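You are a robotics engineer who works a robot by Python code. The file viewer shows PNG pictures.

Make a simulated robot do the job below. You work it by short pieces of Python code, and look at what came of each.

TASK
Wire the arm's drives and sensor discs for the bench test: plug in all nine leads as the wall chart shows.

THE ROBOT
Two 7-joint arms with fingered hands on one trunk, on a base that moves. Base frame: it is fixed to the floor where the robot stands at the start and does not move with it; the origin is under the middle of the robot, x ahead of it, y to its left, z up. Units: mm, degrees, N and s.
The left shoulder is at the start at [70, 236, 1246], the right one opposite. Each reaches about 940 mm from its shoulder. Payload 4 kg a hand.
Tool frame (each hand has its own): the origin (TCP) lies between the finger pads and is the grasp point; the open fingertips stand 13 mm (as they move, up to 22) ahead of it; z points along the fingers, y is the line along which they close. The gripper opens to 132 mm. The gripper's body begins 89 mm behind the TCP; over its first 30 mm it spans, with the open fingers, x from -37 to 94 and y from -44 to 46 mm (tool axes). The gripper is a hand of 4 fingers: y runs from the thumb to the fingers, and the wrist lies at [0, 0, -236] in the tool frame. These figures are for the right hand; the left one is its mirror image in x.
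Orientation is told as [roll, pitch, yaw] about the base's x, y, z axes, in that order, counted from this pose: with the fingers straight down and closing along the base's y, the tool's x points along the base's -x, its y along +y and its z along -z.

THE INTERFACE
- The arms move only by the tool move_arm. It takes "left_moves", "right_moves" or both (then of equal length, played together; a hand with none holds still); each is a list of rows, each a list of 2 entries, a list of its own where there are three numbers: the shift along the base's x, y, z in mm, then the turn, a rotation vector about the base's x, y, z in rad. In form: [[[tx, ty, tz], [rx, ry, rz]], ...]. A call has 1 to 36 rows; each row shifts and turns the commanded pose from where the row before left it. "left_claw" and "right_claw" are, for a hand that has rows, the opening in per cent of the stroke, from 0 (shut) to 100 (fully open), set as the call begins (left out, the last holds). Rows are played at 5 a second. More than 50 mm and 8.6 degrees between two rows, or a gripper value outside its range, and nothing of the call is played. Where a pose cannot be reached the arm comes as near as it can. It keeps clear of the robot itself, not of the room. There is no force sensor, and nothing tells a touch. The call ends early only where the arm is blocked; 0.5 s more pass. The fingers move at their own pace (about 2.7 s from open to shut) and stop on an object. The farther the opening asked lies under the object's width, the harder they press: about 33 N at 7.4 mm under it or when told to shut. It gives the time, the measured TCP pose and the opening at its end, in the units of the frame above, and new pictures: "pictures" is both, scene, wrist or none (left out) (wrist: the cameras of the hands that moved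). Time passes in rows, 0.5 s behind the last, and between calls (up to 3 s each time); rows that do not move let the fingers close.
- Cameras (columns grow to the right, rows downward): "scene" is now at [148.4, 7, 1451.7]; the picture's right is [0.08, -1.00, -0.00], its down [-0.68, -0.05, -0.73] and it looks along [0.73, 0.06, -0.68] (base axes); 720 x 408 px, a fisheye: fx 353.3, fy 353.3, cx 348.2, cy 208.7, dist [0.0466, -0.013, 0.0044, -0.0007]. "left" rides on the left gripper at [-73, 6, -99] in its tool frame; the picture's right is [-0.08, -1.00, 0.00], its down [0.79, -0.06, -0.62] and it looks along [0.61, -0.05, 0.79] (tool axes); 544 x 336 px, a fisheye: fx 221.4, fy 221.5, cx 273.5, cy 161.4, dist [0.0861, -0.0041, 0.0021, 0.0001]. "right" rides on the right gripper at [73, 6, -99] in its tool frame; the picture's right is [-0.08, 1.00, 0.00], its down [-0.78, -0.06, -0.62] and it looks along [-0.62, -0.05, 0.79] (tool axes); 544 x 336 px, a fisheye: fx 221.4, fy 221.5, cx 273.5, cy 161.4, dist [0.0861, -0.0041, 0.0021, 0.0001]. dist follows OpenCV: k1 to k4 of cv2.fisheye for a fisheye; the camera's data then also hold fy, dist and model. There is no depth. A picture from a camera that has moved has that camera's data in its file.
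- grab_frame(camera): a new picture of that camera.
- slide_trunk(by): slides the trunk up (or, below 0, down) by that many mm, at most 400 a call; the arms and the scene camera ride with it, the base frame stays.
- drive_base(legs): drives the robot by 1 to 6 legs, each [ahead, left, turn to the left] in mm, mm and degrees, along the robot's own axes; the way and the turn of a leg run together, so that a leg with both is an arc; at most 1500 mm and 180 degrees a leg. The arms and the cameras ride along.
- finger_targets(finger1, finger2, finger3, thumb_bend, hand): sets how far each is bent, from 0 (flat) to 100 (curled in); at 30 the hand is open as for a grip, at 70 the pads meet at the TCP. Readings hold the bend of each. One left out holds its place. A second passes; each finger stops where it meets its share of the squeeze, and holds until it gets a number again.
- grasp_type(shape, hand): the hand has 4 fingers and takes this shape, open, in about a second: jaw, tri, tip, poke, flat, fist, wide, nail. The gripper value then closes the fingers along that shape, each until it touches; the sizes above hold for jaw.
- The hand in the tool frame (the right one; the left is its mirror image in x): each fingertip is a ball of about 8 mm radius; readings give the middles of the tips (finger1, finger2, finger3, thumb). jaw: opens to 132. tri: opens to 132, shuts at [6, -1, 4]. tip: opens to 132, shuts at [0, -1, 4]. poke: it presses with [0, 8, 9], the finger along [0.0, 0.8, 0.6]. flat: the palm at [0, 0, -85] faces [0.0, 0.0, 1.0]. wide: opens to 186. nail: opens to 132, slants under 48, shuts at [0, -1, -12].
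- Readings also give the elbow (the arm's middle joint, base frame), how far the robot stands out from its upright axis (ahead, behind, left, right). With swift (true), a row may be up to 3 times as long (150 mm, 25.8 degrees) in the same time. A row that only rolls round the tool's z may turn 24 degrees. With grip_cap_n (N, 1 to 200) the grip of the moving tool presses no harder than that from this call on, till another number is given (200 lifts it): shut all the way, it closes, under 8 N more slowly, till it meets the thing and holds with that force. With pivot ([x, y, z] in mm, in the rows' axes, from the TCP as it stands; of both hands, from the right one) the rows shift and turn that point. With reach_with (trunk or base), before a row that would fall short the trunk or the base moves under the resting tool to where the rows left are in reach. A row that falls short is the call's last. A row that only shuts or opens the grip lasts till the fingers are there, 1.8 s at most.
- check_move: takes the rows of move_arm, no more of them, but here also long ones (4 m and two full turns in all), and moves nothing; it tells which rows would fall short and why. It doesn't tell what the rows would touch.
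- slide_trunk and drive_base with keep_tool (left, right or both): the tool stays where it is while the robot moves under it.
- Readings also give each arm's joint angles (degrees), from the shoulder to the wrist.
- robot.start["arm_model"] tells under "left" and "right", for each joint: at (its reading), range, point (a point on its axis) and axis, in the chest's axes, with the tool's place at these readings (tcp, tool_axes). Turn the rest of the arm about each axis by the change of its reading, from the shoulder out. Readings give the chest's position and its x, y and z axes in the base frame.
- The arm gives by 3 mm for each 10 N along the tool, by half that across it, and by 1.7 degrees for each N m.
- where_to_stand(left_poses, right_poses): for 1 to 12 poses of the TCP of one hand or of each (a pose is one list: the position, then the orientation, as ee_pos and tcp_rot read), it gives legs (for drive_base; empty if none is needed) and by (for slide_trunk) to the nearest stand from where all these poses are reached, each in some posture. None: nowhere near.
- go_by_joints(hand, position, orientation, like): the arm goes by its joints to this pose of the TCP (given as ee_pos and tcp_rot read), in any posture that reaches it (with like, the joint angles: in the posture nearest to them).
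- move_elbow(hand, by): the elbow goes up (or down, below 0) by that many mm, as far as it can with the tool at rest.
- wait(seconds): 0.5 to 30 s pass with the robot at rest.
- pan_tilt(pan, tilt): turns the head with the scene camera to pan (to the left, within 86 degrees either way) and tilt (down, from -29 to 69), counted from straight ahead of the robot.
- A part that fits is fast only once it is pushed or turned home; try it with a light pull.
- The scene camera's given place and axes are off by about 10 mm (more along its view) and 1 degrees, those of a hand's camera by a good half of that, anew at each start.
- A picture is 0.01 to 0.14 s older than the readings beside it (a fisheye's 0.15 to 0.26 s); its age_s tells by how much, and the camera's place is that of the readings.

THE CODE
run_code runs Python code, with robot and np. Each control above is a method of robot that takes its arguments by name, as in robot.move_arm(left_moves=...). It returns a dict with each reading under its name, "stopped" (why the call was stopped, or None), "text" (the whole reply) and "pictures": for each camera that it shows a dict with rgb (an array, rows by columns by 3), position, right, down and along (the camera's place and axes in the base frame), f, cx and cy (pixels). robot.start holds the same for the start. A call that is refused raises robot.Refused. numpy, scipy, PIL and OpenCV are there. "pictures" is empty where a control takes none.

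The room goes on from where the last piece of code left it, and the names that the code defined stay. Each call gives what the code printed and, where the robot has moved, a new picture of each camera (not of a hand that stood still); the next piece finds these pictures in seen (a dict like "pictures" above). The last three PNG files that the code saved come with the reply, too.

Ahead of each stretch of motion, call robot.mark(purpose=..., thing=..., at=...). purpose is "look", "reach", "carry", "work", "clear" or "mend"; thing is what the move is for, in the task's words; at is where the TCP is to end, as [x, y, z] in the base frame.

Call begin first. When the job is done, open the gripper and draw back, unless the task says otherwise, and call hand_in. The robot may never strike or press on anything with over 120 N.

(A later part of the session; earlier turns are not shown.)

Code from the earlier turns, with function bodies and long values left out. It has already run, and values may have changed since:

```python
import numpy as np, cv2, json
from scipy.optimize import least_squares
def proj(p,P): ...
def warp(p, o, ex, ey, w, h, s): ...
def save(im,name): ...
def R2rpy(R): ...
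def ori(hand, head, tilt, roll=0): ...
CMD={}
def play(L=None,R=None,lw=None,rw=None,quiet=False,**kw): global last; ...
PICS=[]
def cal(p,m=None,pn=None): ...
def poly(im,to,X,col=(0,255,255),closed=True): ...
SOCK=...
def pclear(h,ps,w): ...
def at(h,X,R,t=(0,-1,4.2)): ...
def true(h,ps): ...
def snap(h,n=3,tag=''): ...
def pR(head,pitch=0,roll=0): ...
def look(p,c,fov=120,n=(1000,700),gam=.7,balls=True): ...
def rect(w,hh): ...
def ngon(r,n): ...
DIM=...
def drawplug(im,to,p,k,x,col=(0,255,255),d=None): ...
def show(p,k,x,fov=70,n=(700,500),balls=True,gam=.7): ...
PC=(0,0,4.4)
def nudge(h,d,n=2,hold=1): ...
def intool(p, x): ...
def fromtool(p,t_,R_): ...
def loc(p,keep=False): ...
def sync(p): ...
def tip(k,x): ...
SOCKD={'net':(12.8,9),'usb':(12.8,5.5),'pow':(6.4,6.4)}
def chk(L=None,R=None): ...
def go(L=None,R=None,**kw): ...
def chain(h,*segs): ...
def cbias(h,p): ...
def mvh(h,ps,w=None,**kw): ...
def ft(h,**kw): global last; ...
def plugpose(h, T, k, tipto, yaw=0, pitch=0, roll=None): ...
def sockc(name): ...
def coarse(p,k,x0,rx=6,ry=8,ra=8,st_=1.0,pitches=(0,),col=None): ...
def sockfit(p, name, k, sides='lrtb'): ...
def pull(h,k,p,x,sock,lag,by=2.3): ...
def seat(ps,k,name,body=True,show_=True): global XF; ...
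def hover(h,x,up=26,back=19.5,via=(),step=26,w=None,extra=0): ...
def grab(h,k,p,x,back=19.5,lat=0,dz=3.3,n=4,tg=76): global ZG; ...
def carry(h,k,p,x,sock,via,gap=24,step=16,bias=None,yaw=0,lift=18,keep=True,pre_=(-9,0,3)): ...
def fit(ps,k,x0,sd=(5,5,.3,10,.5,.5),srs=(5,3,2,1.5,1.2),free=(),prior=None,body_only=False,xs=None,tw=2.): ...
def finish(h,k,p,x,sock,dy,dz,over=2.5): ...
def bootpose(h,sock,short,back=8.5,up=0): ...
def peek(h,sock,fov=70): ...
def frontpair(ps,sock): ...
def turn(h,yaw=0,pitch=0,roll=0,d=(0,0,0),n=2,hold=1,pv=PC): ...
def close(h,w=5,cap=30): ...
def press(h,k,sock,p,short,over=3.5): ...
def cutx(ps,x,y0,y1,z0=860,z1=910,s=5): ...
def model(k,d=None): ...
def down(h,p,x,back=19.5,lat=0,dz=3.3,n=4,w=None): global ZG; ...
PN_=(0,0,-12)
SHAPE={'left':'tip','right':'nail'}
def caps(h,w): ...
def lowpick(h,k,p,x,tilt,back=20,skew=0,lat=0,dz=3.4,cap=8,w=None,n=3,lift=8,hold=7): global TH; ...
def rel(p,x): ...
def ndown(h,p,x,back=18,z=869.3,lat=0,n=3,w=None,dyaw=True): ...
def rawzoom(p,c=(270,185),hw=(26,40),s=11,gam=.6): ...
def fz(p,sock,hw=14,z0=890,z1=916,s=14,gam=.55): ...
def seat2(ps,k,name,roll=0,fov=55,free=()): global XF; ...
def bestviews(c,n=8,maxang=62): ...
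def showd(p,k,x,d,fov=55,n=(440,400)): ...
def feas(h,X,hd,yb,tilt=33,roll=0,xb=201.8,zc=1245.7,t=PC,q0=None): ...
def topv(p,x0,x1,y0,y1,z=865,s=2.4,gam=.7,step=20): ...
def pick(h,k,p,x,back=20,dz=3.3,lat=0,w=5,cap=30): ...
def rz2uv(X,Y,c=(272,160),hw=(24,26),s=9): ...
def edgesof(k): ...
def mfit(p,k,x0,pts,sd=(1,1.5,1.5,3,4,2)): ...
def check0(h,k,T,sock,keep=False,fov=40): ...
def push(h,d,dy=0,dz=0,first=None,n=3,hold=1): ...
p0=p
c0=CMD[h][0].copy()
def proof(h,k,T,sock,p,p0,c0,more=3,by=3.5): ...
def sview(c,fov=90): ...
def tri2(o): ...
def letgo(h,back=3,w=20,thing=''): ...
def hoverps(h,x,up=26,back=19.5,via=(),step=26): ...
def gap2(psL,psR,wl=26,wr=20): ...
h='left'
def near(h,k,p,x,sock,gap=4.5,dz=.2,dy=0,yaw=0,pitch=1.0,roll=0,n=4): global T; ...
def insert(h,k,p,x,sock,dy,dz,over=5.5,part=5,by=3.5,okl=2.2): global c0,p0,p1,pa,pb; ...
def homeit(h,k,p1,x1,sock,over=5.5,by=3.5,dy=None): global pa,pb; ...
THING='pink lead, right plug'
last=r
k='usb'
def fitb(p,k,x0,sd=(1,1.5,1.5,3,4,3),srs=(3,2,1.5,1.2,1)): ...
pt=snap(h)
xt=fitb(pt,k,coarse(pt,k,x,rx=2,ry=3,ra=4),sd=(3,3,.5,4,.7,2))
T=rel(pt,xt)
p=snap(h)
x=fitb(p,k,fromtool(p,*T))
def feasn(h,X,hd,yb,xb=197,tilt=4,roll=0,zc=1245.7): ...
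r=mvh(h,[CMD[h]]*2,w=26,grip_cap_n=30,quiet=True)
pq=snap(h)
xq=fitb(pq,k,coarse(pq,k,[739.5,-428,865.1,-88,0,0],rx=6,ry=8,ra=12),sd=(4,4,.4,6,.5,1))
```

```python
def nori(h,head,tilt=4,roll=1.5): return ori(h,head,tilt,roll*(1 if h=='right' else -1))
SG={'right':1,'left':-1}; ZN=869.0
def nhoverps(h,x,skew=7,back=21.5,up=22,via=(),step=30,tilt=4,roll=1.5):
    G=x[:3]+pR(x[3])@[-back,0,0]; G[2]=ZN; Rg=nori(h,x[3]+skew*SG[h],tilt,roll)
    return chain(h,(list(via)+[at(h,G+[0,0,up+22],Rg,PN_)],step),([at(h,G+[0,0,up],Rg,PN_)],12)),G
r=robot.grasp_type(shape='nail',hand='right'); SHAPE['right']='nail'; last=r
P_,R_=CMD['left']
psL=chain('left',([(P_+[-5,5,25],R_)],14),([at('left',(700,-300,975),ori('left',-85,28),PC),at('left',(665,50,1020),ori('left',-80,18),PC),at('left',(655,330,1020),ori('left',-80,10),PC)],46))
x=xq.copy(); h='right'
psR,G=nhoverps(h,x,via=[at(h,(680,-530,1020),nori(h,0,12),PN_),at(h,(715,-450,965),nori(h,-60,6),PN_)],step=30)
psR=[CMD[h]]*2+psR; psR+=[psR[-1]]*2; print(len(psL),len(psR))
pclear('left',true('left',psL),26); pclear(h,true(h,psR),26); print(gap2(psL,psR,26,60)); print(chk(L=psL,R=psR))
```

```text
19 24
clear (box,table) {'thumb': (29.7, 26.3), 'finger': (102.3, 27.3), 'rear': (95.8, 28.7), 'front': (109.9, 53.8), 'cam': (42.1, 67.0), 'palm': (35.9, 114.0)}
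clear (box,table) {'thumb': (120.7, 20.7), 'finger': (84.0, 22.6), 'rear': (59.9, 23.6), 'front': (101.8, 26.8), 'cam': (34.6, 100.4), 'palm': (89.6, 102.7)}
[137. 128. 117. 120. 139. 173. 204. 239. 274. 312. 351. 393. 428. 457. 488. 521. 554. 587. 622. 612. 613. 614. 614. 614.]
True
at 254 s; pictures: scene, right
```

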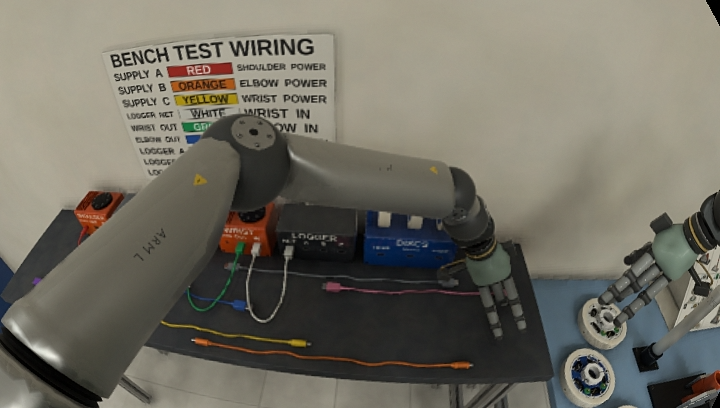

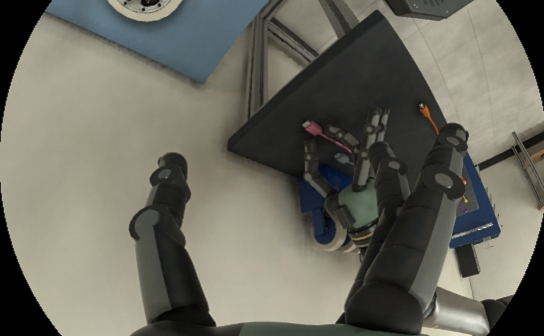

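```python
robot.mark(purpose='reach',thing=THING,at=list(G+[0,0,-12]))
play(L=psL,R=psR,rw=25)
p=snap(h); loc(p); sync(p); cbias(h,p)
x=fit([p],k,coarse(p,k,np.r_[x[:2],865.1,x[3],0,0],rx=7,ry=7,ra=6),sd=(4,4,.4,6,.5,1),srs=(1.5,1.2,1)); rel(p,x); print(p['P']+p['R']@np.array(PN_,float))
save(show(p,k,x,90,(900,560)),'a.png')
```

```text
t 260.2 stopped None base [196.7, -129.6, 0.1] chest [204.6, -126.8, 1249.8]
left [654.0, 332.1, 1022.2] [-0.1, 10.0, 99.9] w 26.3 q [143.1, 74.5, -139.2, 102.5, -84.1, 20.9, -56.1]
right [740.8, -408.3, 880.5] [1.6, -4.2, -84.9] w 25.3 q [103.3, 41.6, -120.1, 99.3, -69.8, 2.3, 140.9]
 err left [-1.7  1.5 -0.5] [ 0.  -0.1 -0.1] None
 err right [ 0.1 -2.8  1.5] [-0.2 -0.1  0.1] None
no matches
bias [-0.9 -1.8  1.5]
fit usb [740.6, -426.9, 865.0, -91.8, -0.5, -0.2] sd [0.1, 0.4, 0.3, 0.3, 0.4, 0.8] inl 0.89
pinch in plug frame [-20.6  -1.8  27.3] plug ypr with hand upright [-7.  -4.6 -2.3]
[ 739.4 -406.5  892.5]
at 260 s; pictures: scene, right, left, a.png
```

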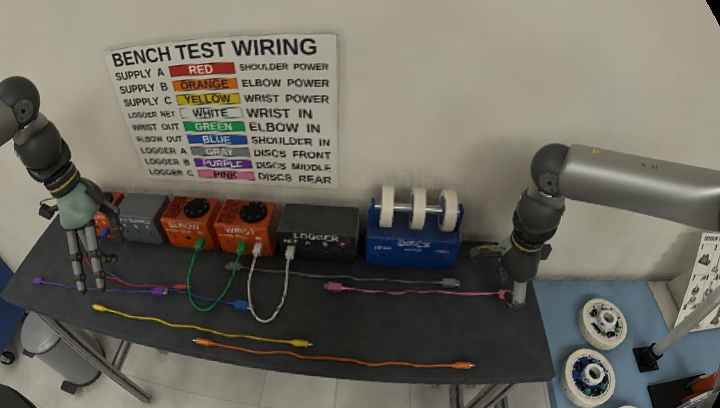

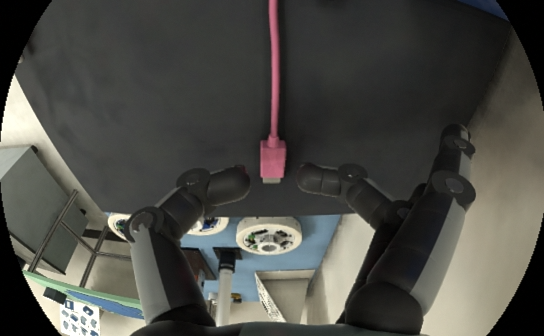

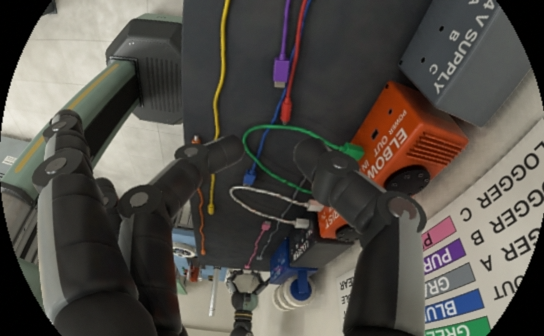

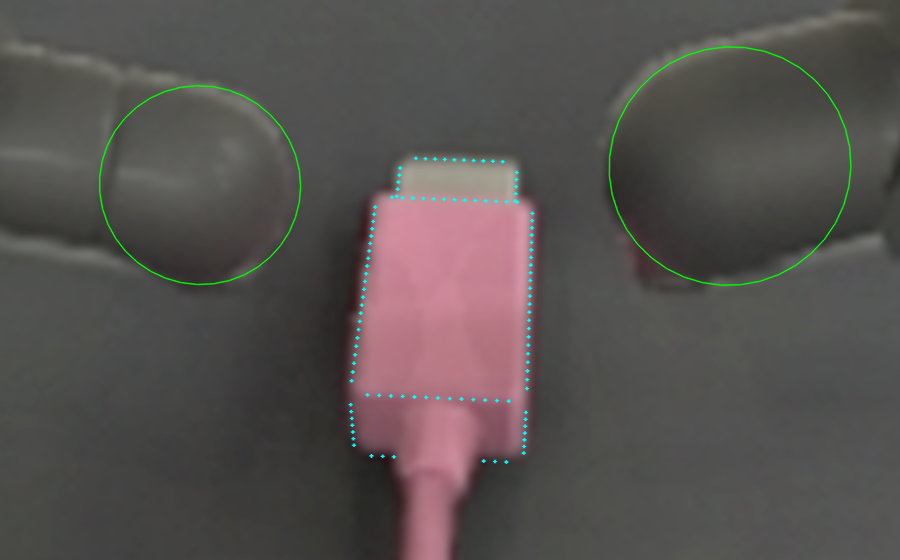

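```python
def npick(h,k,p,x,back=21.5,dz=4.7,lat=0,skew=None,lift=12,hold=5):
    global T,pt,xt
    G=x[:3]+pR(x[3])@[-back,lat,dz]; c=p['P']+p['R']@np.array(PN_,float); dy_=0
    if skew is not None:
        hd=np.degrees(np.arctan2(*(p['R']@[-SG[h],0,0])[[1,0]])); dy_=(x[3]+skew*SG[h]-hd+180)%360-180
    print('down by',G-c,'turn',dy_)
    mvh(h,turn(h,yaw=dy_,d=G-c,n=3,hold=0,pv=PN_),quiet=True)
    r=mvh(h,[CMD[h]]*hold,w=0,grip_cap_n=5,quiet=True); print(r[h+'_grip_width'],r[h+'_bend'])
    pt=snap(h); loc(pt); sync(pt); xt=fit([pt],k,coarse(pt,k,x,rx=2,ry=4,ra=8),sd=(3,3,1,6,2,20 if k=='pow' else 3),srs=(1.5,1.2,1)); T=rel(pt,xt)
    robot.mark(purpose='carry',thing=THING,at=list(CMD[h][0]+[0,0,lift]))
    r=mvh(h,nudge(h,(0,0,lift),2,0),quiet=True); print(r[h+'_grip_width'],r[h+'_bend'])
    p2=snap(h); loc(p2); sync(p2); x2=fit([p2],k,fromtool(p2,*T),sd=(.7,.7,1,3,4,8),srs=(2,1.5,1.2,1)); T=rel(p2,x2)
    save(np.hstack([show(pt,k,xt,50,(600,600),False),show(p2,k,x2,50,(600,600),False)]),'a.png'); return p2,x2
p,x=npick(h,k,p,x)
```

```text
down by [  1.8   1.1 -22.8] turn 0
12.5 [11.0, 72.0, 12.0, 55.0]
no matches
fit usb [741.6, -426.9, 865.8, -90.3, -3.9, 0.5] sd [0.1, 0.7, 0.5, 0.4, 0.4, 1.0] inl 0.88
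pinch in plug frame [-24.1   0.1   3.3] plug ypr with hand upright [-5.6 -7.9 -2.2]
12.5 [20.0, 72.0, 19.0, 55.0]
no matches
fit usb [741.4, -426.3, 875.8, -89.2, -3.6, -0.2] sd [0.1, 0.5, 0.4, 0.4, 0.4, 1.0] inl 0.87
pinch in plug frame [-23.9   0.4   3.2] plug ypr with hand upright [-4.5 -7.8 -2. ]
at 264 s; pictures: scene, right, a.png
```

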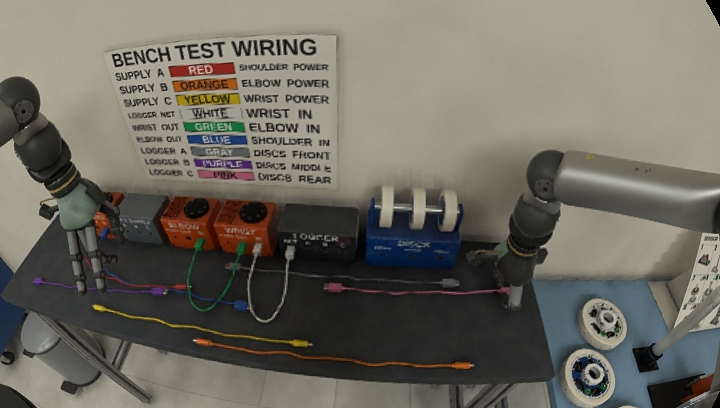

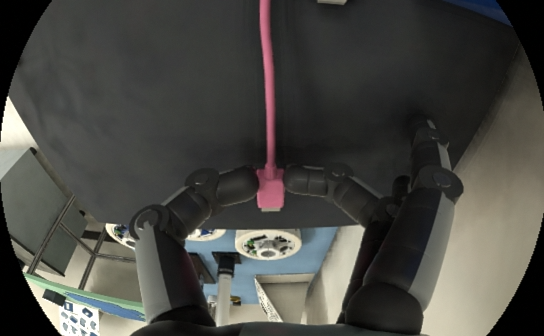

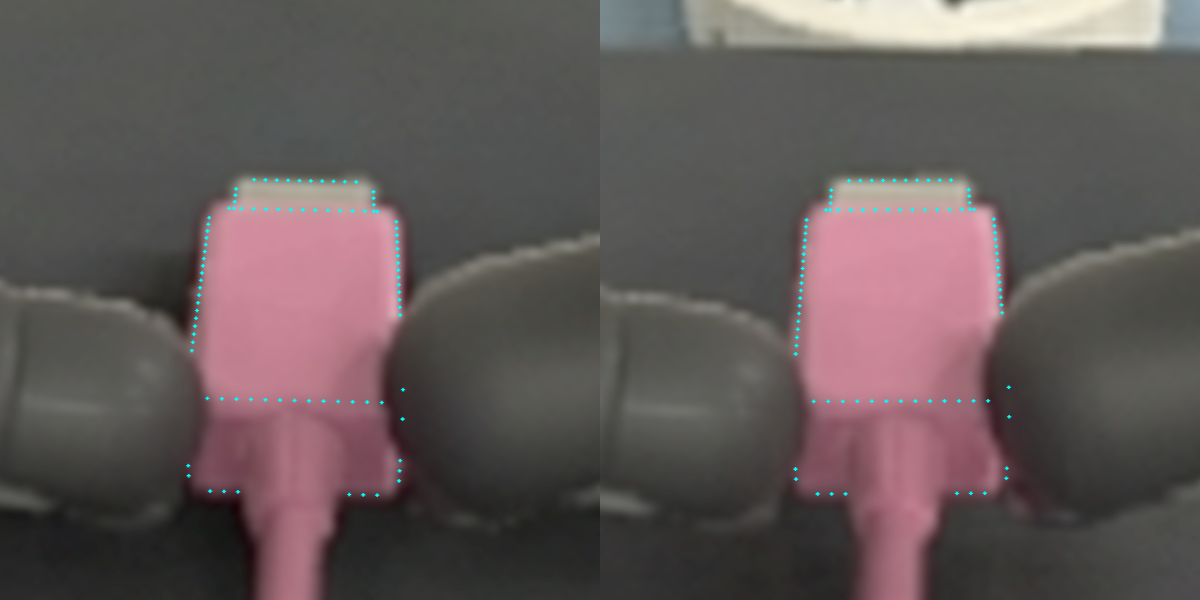

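```python
def firm(h,k,p,x,cap=20,n=2):
    global T
    T=intool(p,x); r=mvh(h,[CMD[h]]*n,w=0,grip_cap_n=cap,quiet=True); print(r[h+'_grip_width'],r[h+'_bend']); ft(h,finger1=0,finger3=0)
    p2=snap(h); loc(p2); sync(p2); x2=fit([p2],k,fromtool(p2,*T),sd=(1,1,1,3,4,8),srs=(2.5,2,1.5,1.2,1)); T=rel(p2,x2); cbias(h,p2)
    save(np.hstack([show(p,k,x,50,(600,600),False),show(p2,k,x2,50,(600,600),False)]),'a.png'); return p2,x2
x[4]+=2; p,x=firm(h,k,p,x)
save(rawzoom(p,c=(272,185),hw=(30,32),s=12,gam=.8),'b.png')
```

```text
10.1 [25.0, 73.0, 25.0, 56.0]
[[22.5, 102.0, -12.2], [-0.2, 12.2, -10.7], [-22.5, 101.9, -12.2], [-0.5, -16.0, -13.0]] [2.0, 73.0, 2.0, 56.0]
no matches
fit usb [742.3, -426.7, 876.1, -87.3, -3.6, 0.4] sd [0.1, 0.6, 0.5, 0.5, 0.4, 1.0] inl 0.94
pinch in plug frame [-23.9   0.2   3.3] plug ypr with hand upright [-2.5 -7.8 -1.3]
bias [-0.8  0.5  0.7]
at 266 s; pictures: scene, right, a.png, b.png
```

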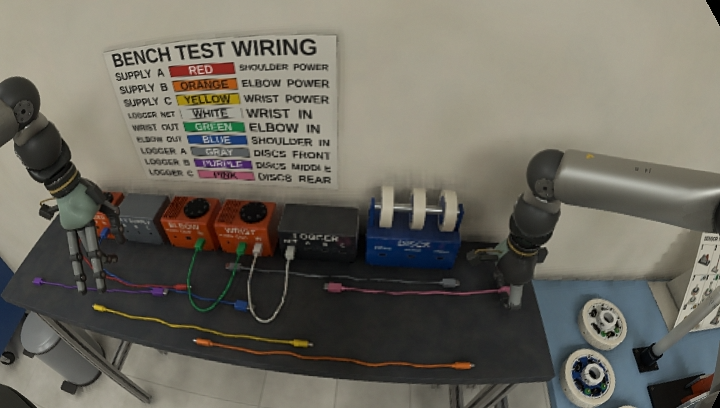

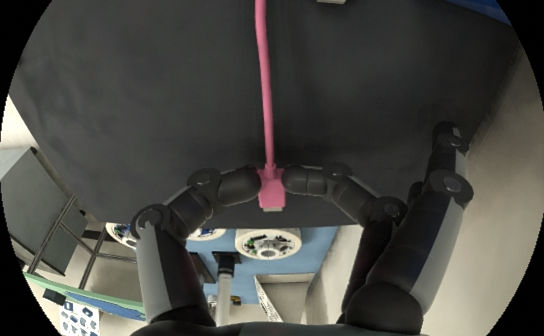

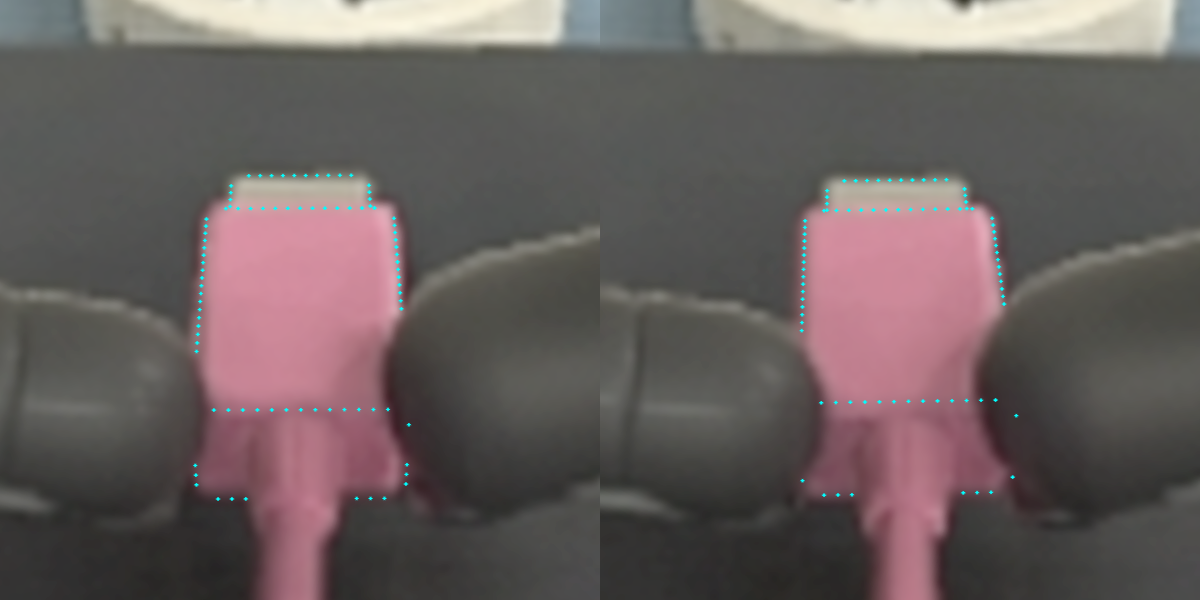

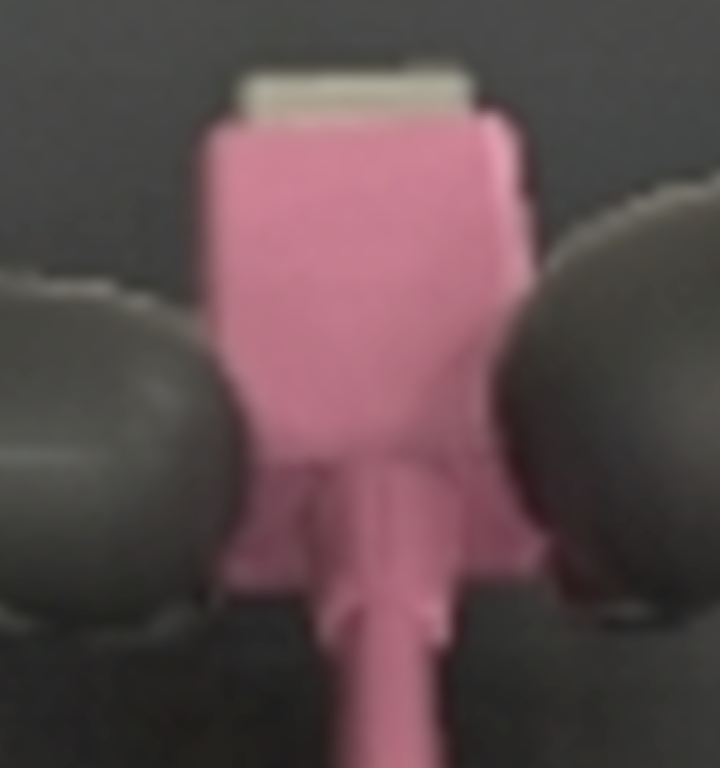

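```python
def ncarry(h,k,p,x,sock,via,gap=18,step=24,yaw=0,pitch=0,roll=0,keep=True,pre_=(-9,0,3),lift=0,dry=False,w=10):
    global T
    T=intool(p,x)
    end=plugpose(h,T,k,sockc(sock)+[-gap,0,0],yaw=yaw,pitch=pitch,roll=roll)
    segs=[([at(h,v[0],nori(h,v[1],*v[2:]),PN_) for v in via],step),([(end[0]+pre_,end[1]),end],9)]
    if lift: segs=[([(CMD[h][0]+[0,0,lift],CMD[h][1])],12)]+segs
    ps=chain(h,*segs); ps+=[ps[-1]]
    pclear(h,true(h,ps),w); print(len(ps),'rows; end',R2rpy(end[1])); pclear(h,true(h,[(end[0]+[gap+DIM[k]['tl'],0,0],end[1])]),w)
    if dry: return chk(**{'L' if h=='left' else 'R':ps[:36]})
    robot.mark(purpose='carry',thing=THING+' to '+sock,at=list(end[0]))
    if len(ps)>36:
        if not chk(**{'L' if h=='left' else 'R':ps[:36]}): raise RuntimeError
        mvh(h,ps[:len(ps)//2],quiet=True); ps=ps[len(ps)//2:]
    mvh(h,ps)
    p=snap(h); loc(p,keep); sync(p); x0=fromtool(p,*T); x=fit([p],k,x0,sd=(.7,1,1,3,4,6 if k=='pow' else 2),srs=(2.5,1.5,1.2,1))
    T=rel(p,x); Sc=sockc(sock); print('hand',p['P'],'tip off socket',tip(k,x)-Sc,'ypr',x[3:6],' | unrefitted',tip(k,x0)-Sc)
    a,to,bk=look(p,x[:3]+[2,0,0],52,(600,660),balls=False); b=a.copy(); drawplug(b,to,p,k,x)
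    w_,hh=SOCKD[k]; poly(b,to,[Sc+(0,i,j) for i,j in (ngon(w_/2,16) if k=='pow' else rect(w_,hh))],(255,255,0)); save(np.hstack([a,b]),'a.png')
    return p,x
sock='DI_R'; via=[((675,-398,905),-78),((620,-330,945),-48,6),((615,-230,960),-15,7),((665,-170,945),0,7),((722,-153,915),5,7)]
print(ncarry(h,k,p,x,sock,via,yaw=2,pitch=-1,dry=True))
```

```text
clear (box,table) {'thumb': (38.2, 18.7), 'finger': (43.2, 20.1), 'rear': (44.4, 21.4), 'front': (27.4, 24.6), 'cam': (57.7, 98.2), 'palm': (21.0, 100.5)}
23 rows; end [ 1.  -6.9  4.4]
clear (box,table) {'thumb': (11.5, 33.8), 'finger': (16.5, 35.0), 'rear': (46.3, 34.3), 'front': (0.7, 39.8), 'cam': (97.7, 108.8), 'palm': (-5.7, 115.9)}
True
at 266 s; pictures: scene
```

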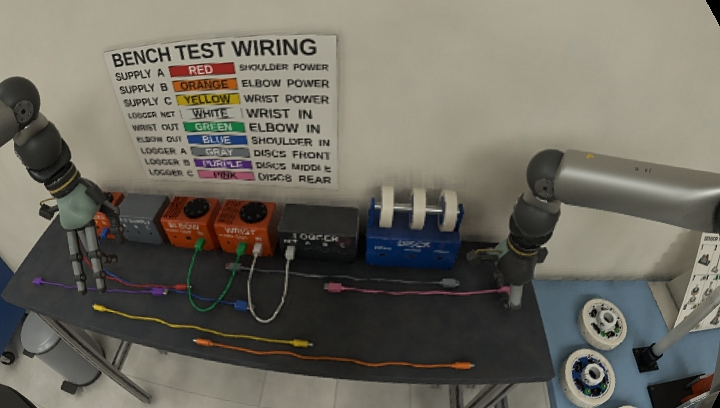

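```python
def side(q,y,x0=770,x1=900,z0=930,z1=1070,s=4.5):
    o=(x0,y,z1); im=warp(cal(q),o,(1,0,0),(0,0,-1),x1-x0,z1-z0,s); im=np.clip(255*(im/255.)**.7,0,255).astype(np.uint8)
    for xx in range(x0,x1,10): cv2.line(im,(int((xx-x0)*s),0),(int((xx-x0)*s),8),(0,255,255)); cv2.putText(im,str(xx),(int((xx-x0)*s)-12,20),0,.35,(0,255,255))
    for zz in range(z0,z1,10): cv2.line(im,(0,int((z1-zz)*s)),(8,int((z1-zz)*s)),(0,255,255)); cv2.putText(im,str(zz),(10,int((z1-zz)*s)+4),0,.35,(0,255,255))
    cv2.line(im,(int((798.4-x0)*s),0),(int((798.4-x0)*s),im.shape[0]),(255,0,0)); return im
save(np.hstack([side(PICS[134],-279),side(PICS[114],-141)]),'a.png')
save(np.hstack([look(PICS[134],(840,-240,985),230,(650,560),balls=False)[0],look(PICS[133],(830,-210,985),260,(650,560),balls=False)[0]]),'b.png')
```

```text
at 266 s; pictures: a.png, b.png
```

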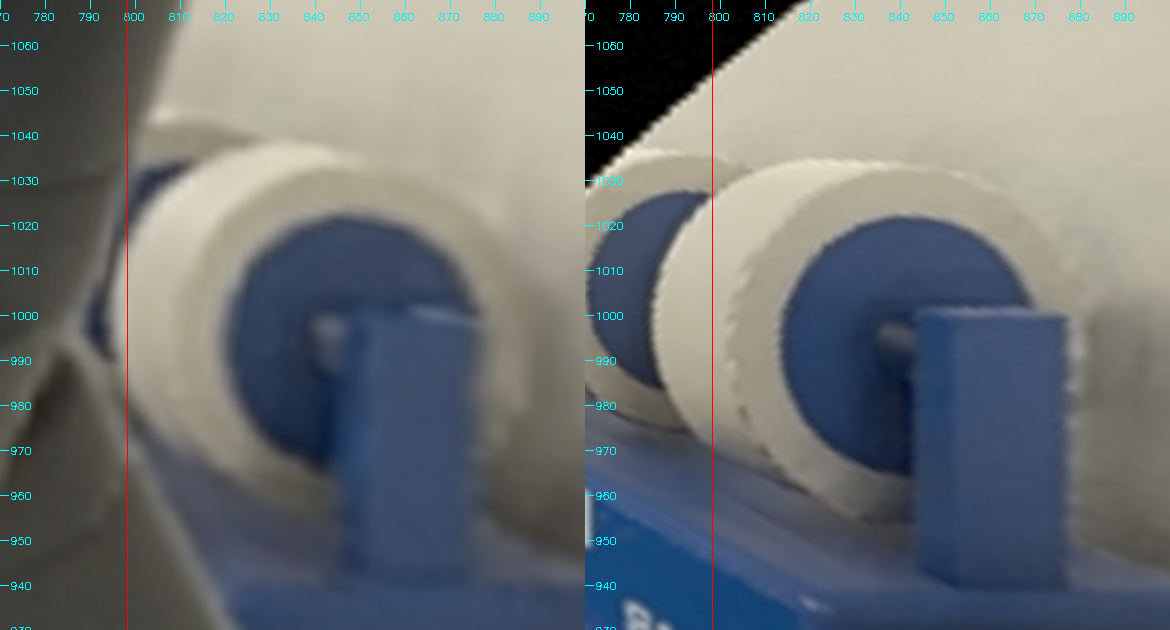

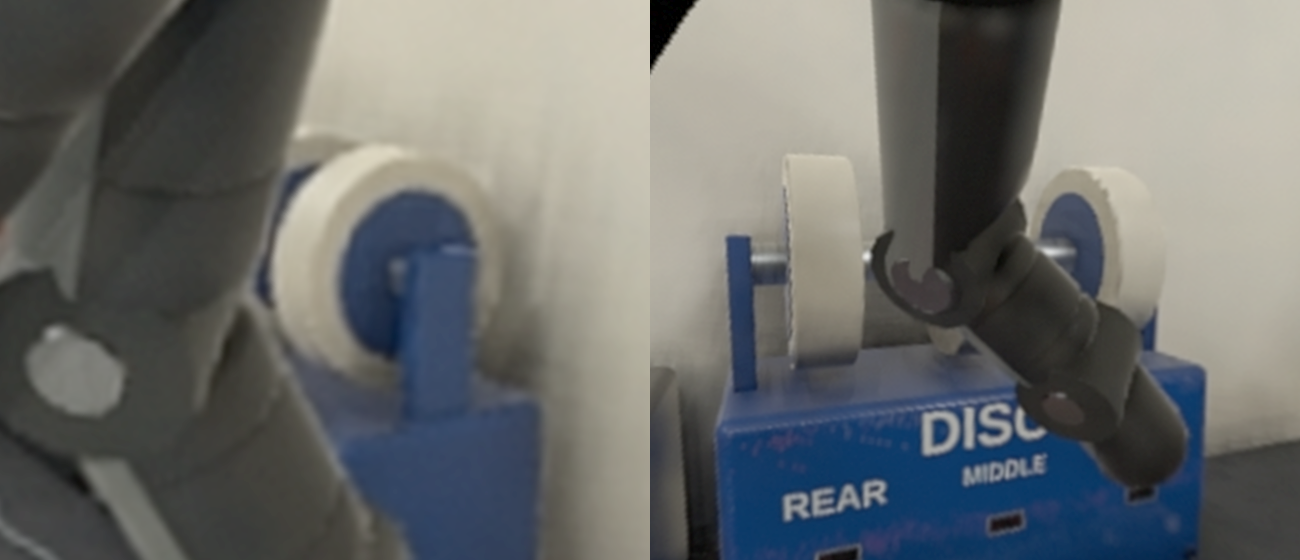

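```python
p,x=ncarry(h,k,p,x,sock,via,yaw=2,pitch=2)
sockfit(p,sock,k); save(np.hstack([fz(p,n_,hw=12,z0=892,z1=908,s=18) for n_ in ('DI_R','DI_M','LO_C')]),'b.png')
```

```text
clear (box,table) {'thumb': (38.7, 18.7), 'finger': (43.3, 20.1), 'rear': (44.4, 21.4), 'front': (27.9, 24.6), 'cam': (57.7, 98.2), 'palm': (26.2, 100.5)}
23 rows; end [ 0.9 -9.9  4.4]
clear (box,table) {'thumb': (12.0, 32.1), 'finger': (16.6, 33.2), 'rear': (46.4, 31.2), 'front': (1.2, 39.0), 'cam': (101.9, 102.3), 'palm': (-0.5, 114.3)}
t 270.6 stopped None base [196.7, -129.6, 0.1] chest [204.2, -127.7, 1250.0]
right [750.1, -153.4, 891.8] [0.8, -10.0, 4.4] w 105.8 q [103.6, 11.8, -117.4, 96.1, -61.4, 0.8, 79.3]
 err right [-0.6 -1.7  2.3] [-0.1 -0.1 -0. ] None
loc 148 n 21 [1.28, -0.36, -0.28, 0.01, -0.05, -0.1] med 0.13
fit usb [772.5, -151.5, 899.6, 2.0, 1.6, 0.0] sd [0.5, 0.1, 0.3, 0.5, 0.5, 0.9] inl 0.88
pinch in plug frame [-23.7  -0.3   2.8] plug ypr with hand upright [-2.5 -8.3 -1.2]
hand [ 750.8 -152.3  889.9] tip off socket [-17.4  -0.6  -0.1] ypr [2.  1.6 0. ]  | unrefitted [-17.1  -1.1  -0.3]
DI_R edges l 5.95 r -6.65 t 2.35 b -2.85 -> y -150.95 z 899.65
at 271 s; pictures: scene, right, a.png, b.png
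```

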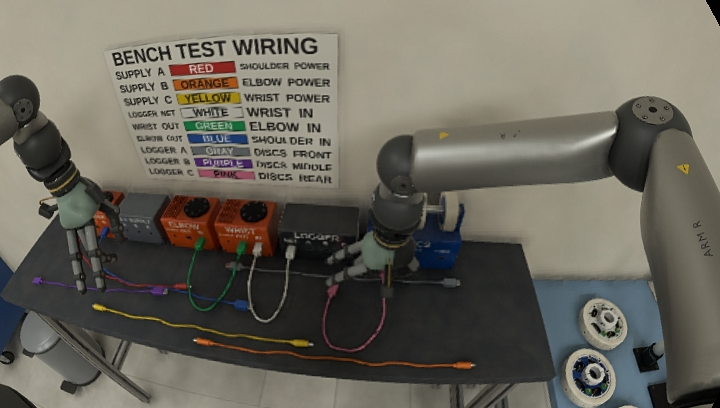

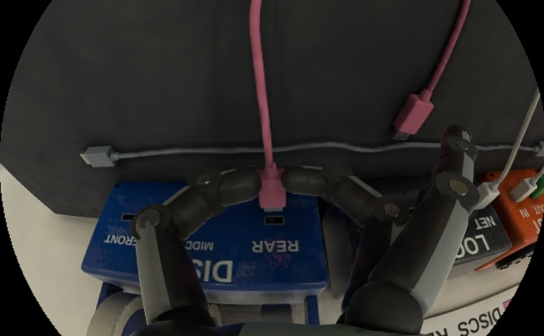

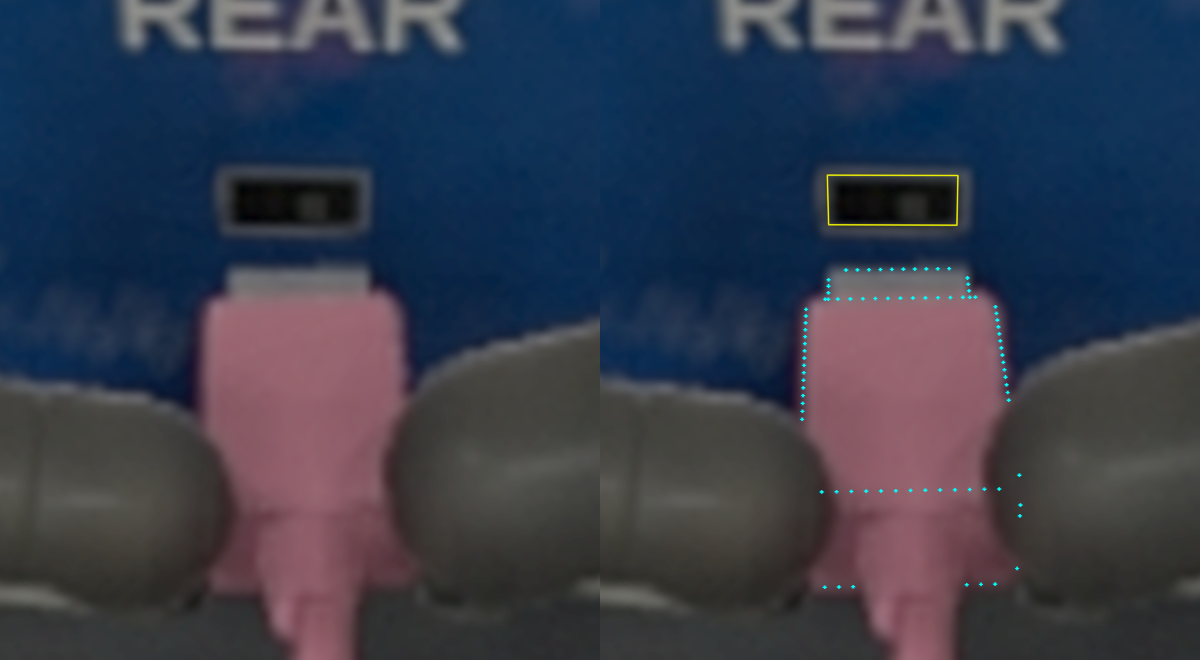

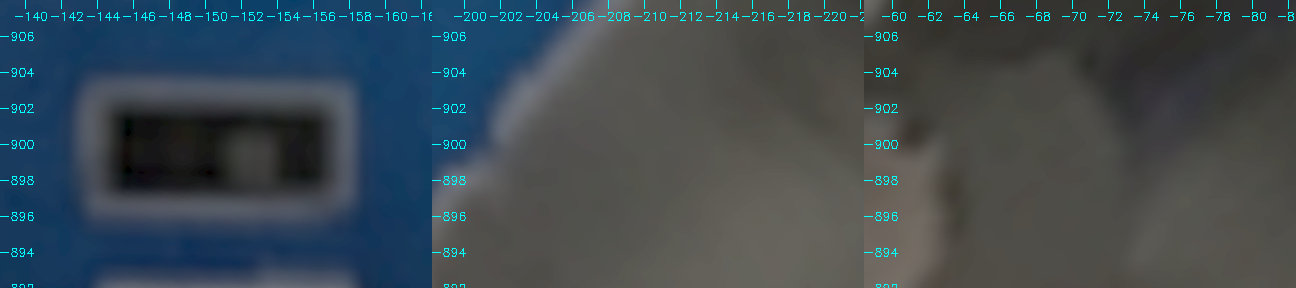

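```python
def pface(p,x,zf=4.5,s=14,x0=-34,x1=14,hw=13):
    R=pR(*x[3:6]); o=x[:3]+R@[x1,hw,zf]; return warp(cal(p),o,R@[0,-1,0],R@[-1,0,0],2*hw,x1-x0,s)
def tmatch(p,x0,pref,xref,k,sd=(1.5,1.5,1.5,5,6,2),mask=None,show_=True):
    # photometric fit of the plug's surface seen in a reference view (plug flat on the bench) to a new view
    d=DIM[k]; L,W,H,tl,tw,th=d['L'],d['W']/2,d['H']/2,d['tl'],d['tw']/2,d['th']/2; g=lambda a,b,n=None:np.arange(a,b+1e-6,.4)
    A=[(a,b,H) for a in g(-15,0) for b in g(-W-1.6,W+1.6)]+[(a,b,H) for a in g(-L,-15) for b in g(-W+3.2,W-3.2)]
    A+=[(a,b,H) for a in g(0,1.5) for b in g(-tw+1,tw-1)]+[(a,b,th) for a in g(tl-2.5,tl+2) for b in g(-tw-1.5,tw+1.5)]
    A+=[(-L,b,c) for b in g(-W+2.2,W-2.2) for c in g(-H-2.5,H) if abs(b)>4.4]
    A=np.array(A); rem=lambda q,xx,im:cv2.remap(im,*[proj(q,A@pR(*xx[3:6]).T+xx[:3])[None,:,i].astype(np.float32) for i in(0,1)],cv2.INTER_LINEAR)[0]
    from scipy.ndimage import map_coordinates
    def sm(q,xx,im):
        uv=proj(q,A@pR(*xx[3:6]).T+xx[:3]); return np.stack([map_coordinates(im[...,c],[uv[:,1],uv[:,0]],order=1) for c in range(3)],1)
    Ir=sm(cal(pref),xref,cv2.GaussianBlur(pref['rgb'].astype(float),(0,0),.5)); im=cv2.GaussianBlur(p['rgb'].astype(float),(0,0),.5); q=cal(p); Ir1=np.c_[Ir,np.ones(len(Ir))]
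    def f(x):
        I=sm(q,x,im); c=np.linalg.lstsq(Ir1,I,rcond=None)[0]; e=(I-Ir1@c).ravel()/I.std(0).mean()*1.2
        return np.r_[e,(x-x0)/np.array(sd)]
    s=least_squares(f,np.array(x0,float),x_scale=[1,1,1,3,3,3],diff_step=None,jac=lambda x:np.stack([(f(x+np.eye(6)[i]*(.05 if i<3 else .2))-f(x-np.eye(6)[i]*(.05 if i<3 else .2)))/(.1 if i<3 else .4) for i in range(6)],1))
    print('tmatch',s.x.round(1),'rms %.3f'%np.sqrt((s.fun[:-6]**2).mean())); return s.x
pref=PICS[144]; print(pref['P'],pref['hand'])
xref=fit([pref],k,[740.6,-426.9,865.1,-91.8,0,0],sd=(4,4,.2,6,.05,.05),srs=(1.5,1.2,1))
xs=[]
for q,xq_ in ((pt,xt),(p,x)):
    for dp in (0,4):
        x0=xq_.copy(); x0[4]+=dp; xm=tmatch(q,x0,pref,xref,k)
    rel(q,xm); xs.append(xm)
save(np.hstack([pface(pref,xref),pface(pt,xs[0]),pface(p,xs[1]),pface(p,x)]),'a.png'); print(tip(k,xs[1])-sockc(sock))
```

```text
[ 739.9 -407.3  880.5] right
fit usb [740.6, -426.8, 865.1, -91.8, -0.0, -0.0] sd [0.1, 0.2, 0.2, 0.3, 0.0, 0.0] inl 0.87
tmatch [ 741.6 -425.   867.2  -90.1   -2.7    0.3] rms 0.201
tmatch [ 741.6 -425.   867.2  -90.1   -2.7    0.3] rms 0.201
pinch in plug frame [-22.1   0.2   2.6] plug ypr with hand upright [-5.4 -6.7 -2.3]
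tmatch [ 772.2 -151.5  899.6    2.2    4.2   -0.3] rms 0.247
tmatch [ 772.2 -151.5  899.5    2.2    4.2   -0.3] rms 0.247
pinch in plug frame [-23.2  -0.2   3.9] plug ypr with hand upright [-2.3 -5.7 -1.4]
[-17.7  -0.6   0.3]
at 271 s; pictures: a.png
```

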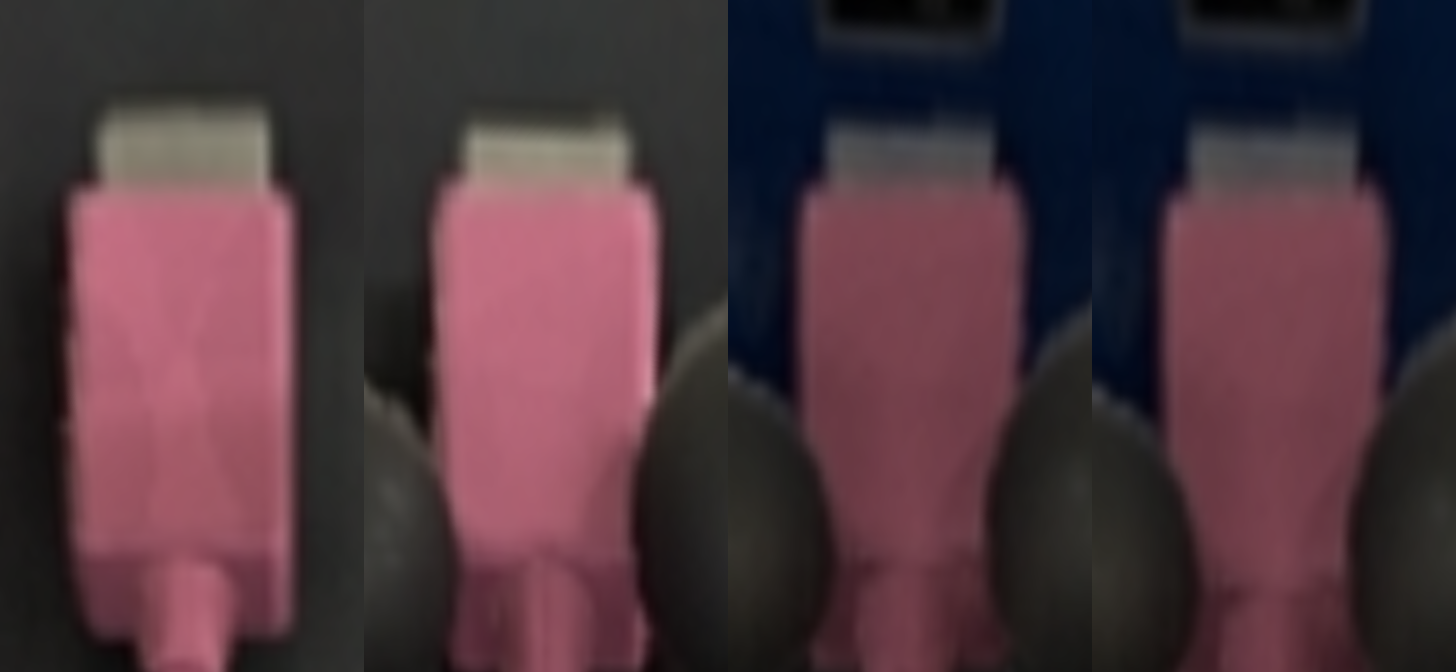

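```python
x=xs[1]; SOCK['DI_R']=-150.85; SOCKD['usb']=(12.6,5.1)
p,x=near(h,k,p,x,sock,gap=3,dz=-.1,yaw=2.2,pitch=2.5,roll=0)
```

```text
loc 149 n 18 [0.66, -1.77, -1.05, 0.09, 0.01, -0.08] med 0.12
hand [ 764.5 -151.4  889.6] tip off socket [-3.7  0.5 -1. ] ypr [2.2 2.5 0. ] tips [[-0.2, 12.2, -10.7], [-0.5, -16.0, -13.0]]
at 272 s; pictures: scene, right, a.png
```

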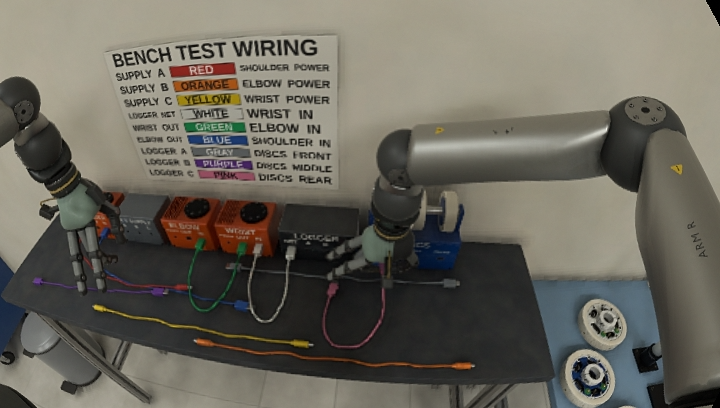

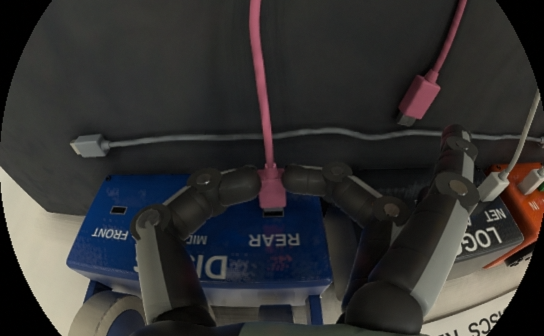

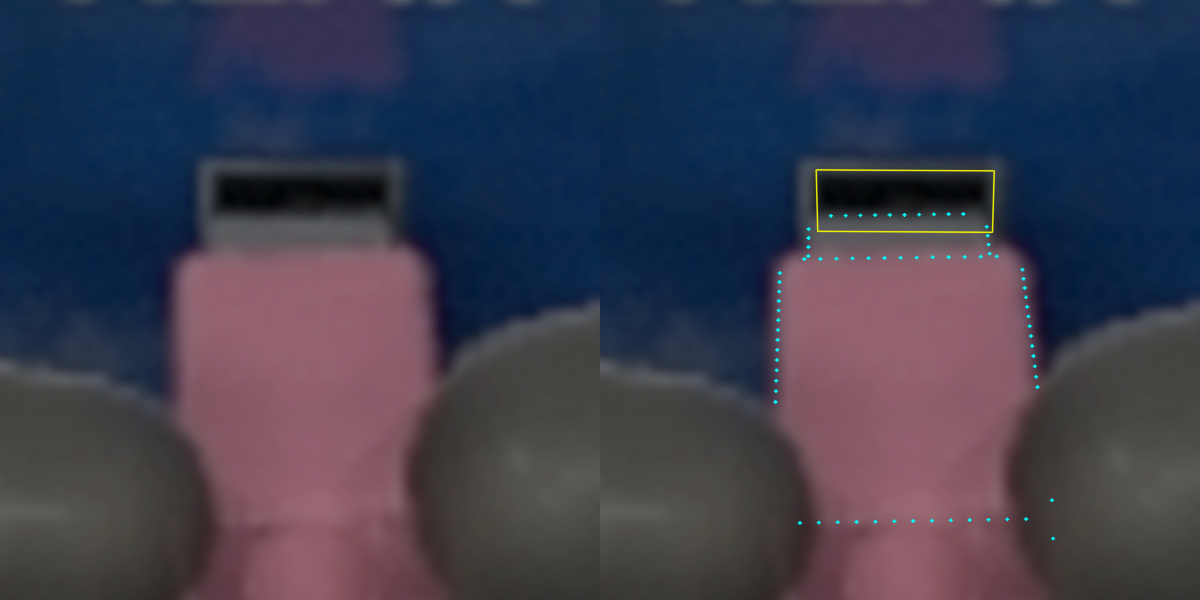

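```python
def stage1(h,k,p,x,sock,dy,dz,part=4.5):
    global p0,c0
    p0=p; c0=CMD[h][0].copy(); gap=-(tip(k,x)-sockc(sock))[0]
    push(h,gap+part,dy,dz,first=max(gap-2.8,.3)); p1,x1=check0(h,k,T,sock,fov=48); adv=p1['P'][0]-p0['P'][0]
    print('entered: advanced %.1f of %.1f'%(adv,gap+part),last['chest position']); return p1,x1
p,x=stage1(h,k,p,x,sock,-.3,.8)
```

```text
loc 150 n 23 [-0.68, -1.74, -0.28, 0.09, 0.1, 0.0] med 0.12
hand [ 771.  -151.9  891.4] tip off socket [2.8 0.1 0.9] ypr [2.2 2.5 0. ] tips [[-0.2, 12.2, -10.7], [-0.1, -14.4, -12.3]]
entered: advanced 6.5 of 8.2 [204.0, -125.8, 1251.5]
at 273 s; pictures: scene, right, a.png
```

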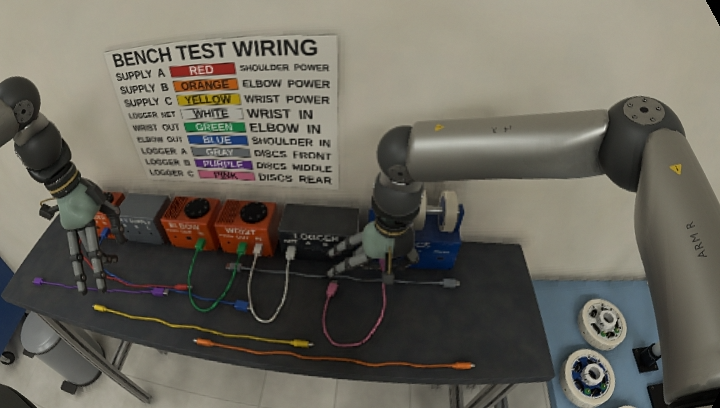

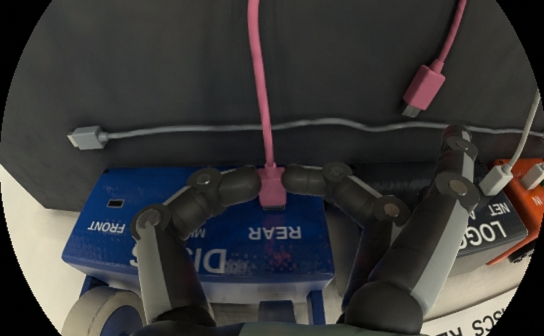

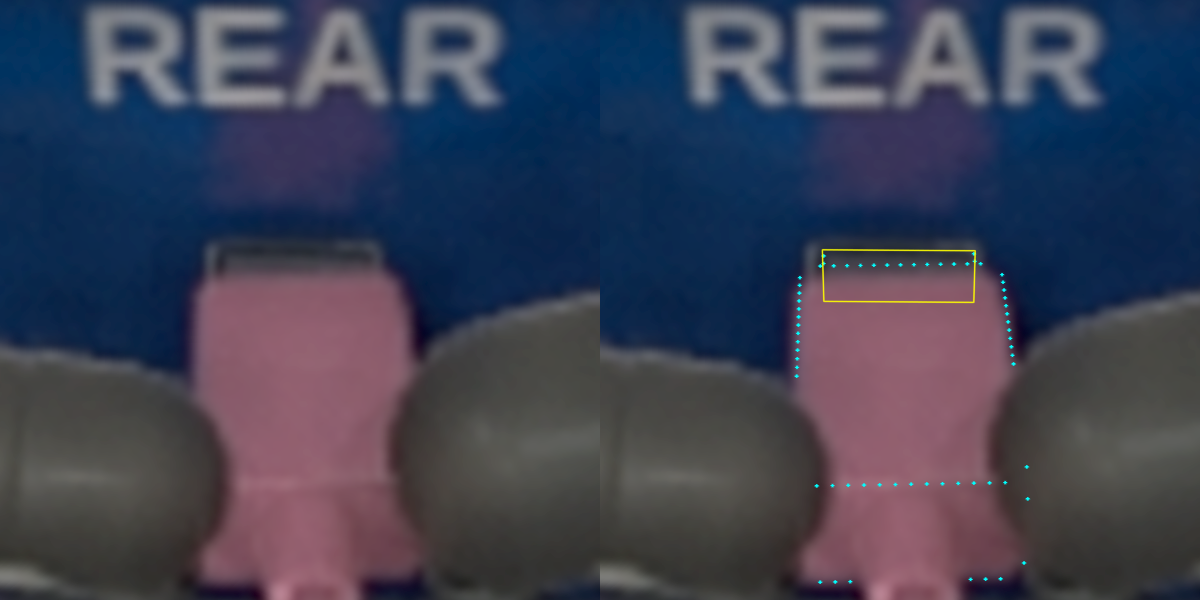

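```python
def stage2(h,k,p1,x1,sock,over=5.5,dy=0,dz=0):
    tl=DIM[k]['tl']; e=tip(k,x1)-sockc(sock); lag=(CMD[h][0]-c0)[0]-(p1['P']-p0['P'])[0]
    push(h,tl-e[0]-lag+over+.5,dy,dz,n=4,hold=2); pa,xa=check0(h,k,T,sock,fov=48); dep=(tip(k,xa)-sockc(sock))[0]; lag=(CMD[h][0]-c0)[0]-(pa['P']-p0['P'])[0]
    print('pressed: depth %.1f lag %.1f'%(dep,lag),R2rpy(pa['R']),R2rpy(p0['R']))
    save(np.hstack([fz(q,sock,hw=16,z0=888,z1=914) for q in (p1,pa)]),'b.png'); return pa,xa
p1=p; p,x=stage2(h,k,p,x,sock,dy=.2,dz=-.4)
```

```text
loc 151 n 25 [1.26, -0.99, -1.14, 0.02, -0.04, -0.03] med 0.15
hand [ 778.  -151.2  891. ] tip off socket [9.8 0.8 0.5] ypr [2.2 2.5 0. ] tips [[-0.2, 12.2, -10.7], [-0.1, -14.4, -12.3]]
pressed: depth 9.8 lag 4.9 [ 1.1 -8.2  4.5] [ 1.1 -8.2  4.4]
at 274 s; pictures: scene, right, a.png, b.png
```

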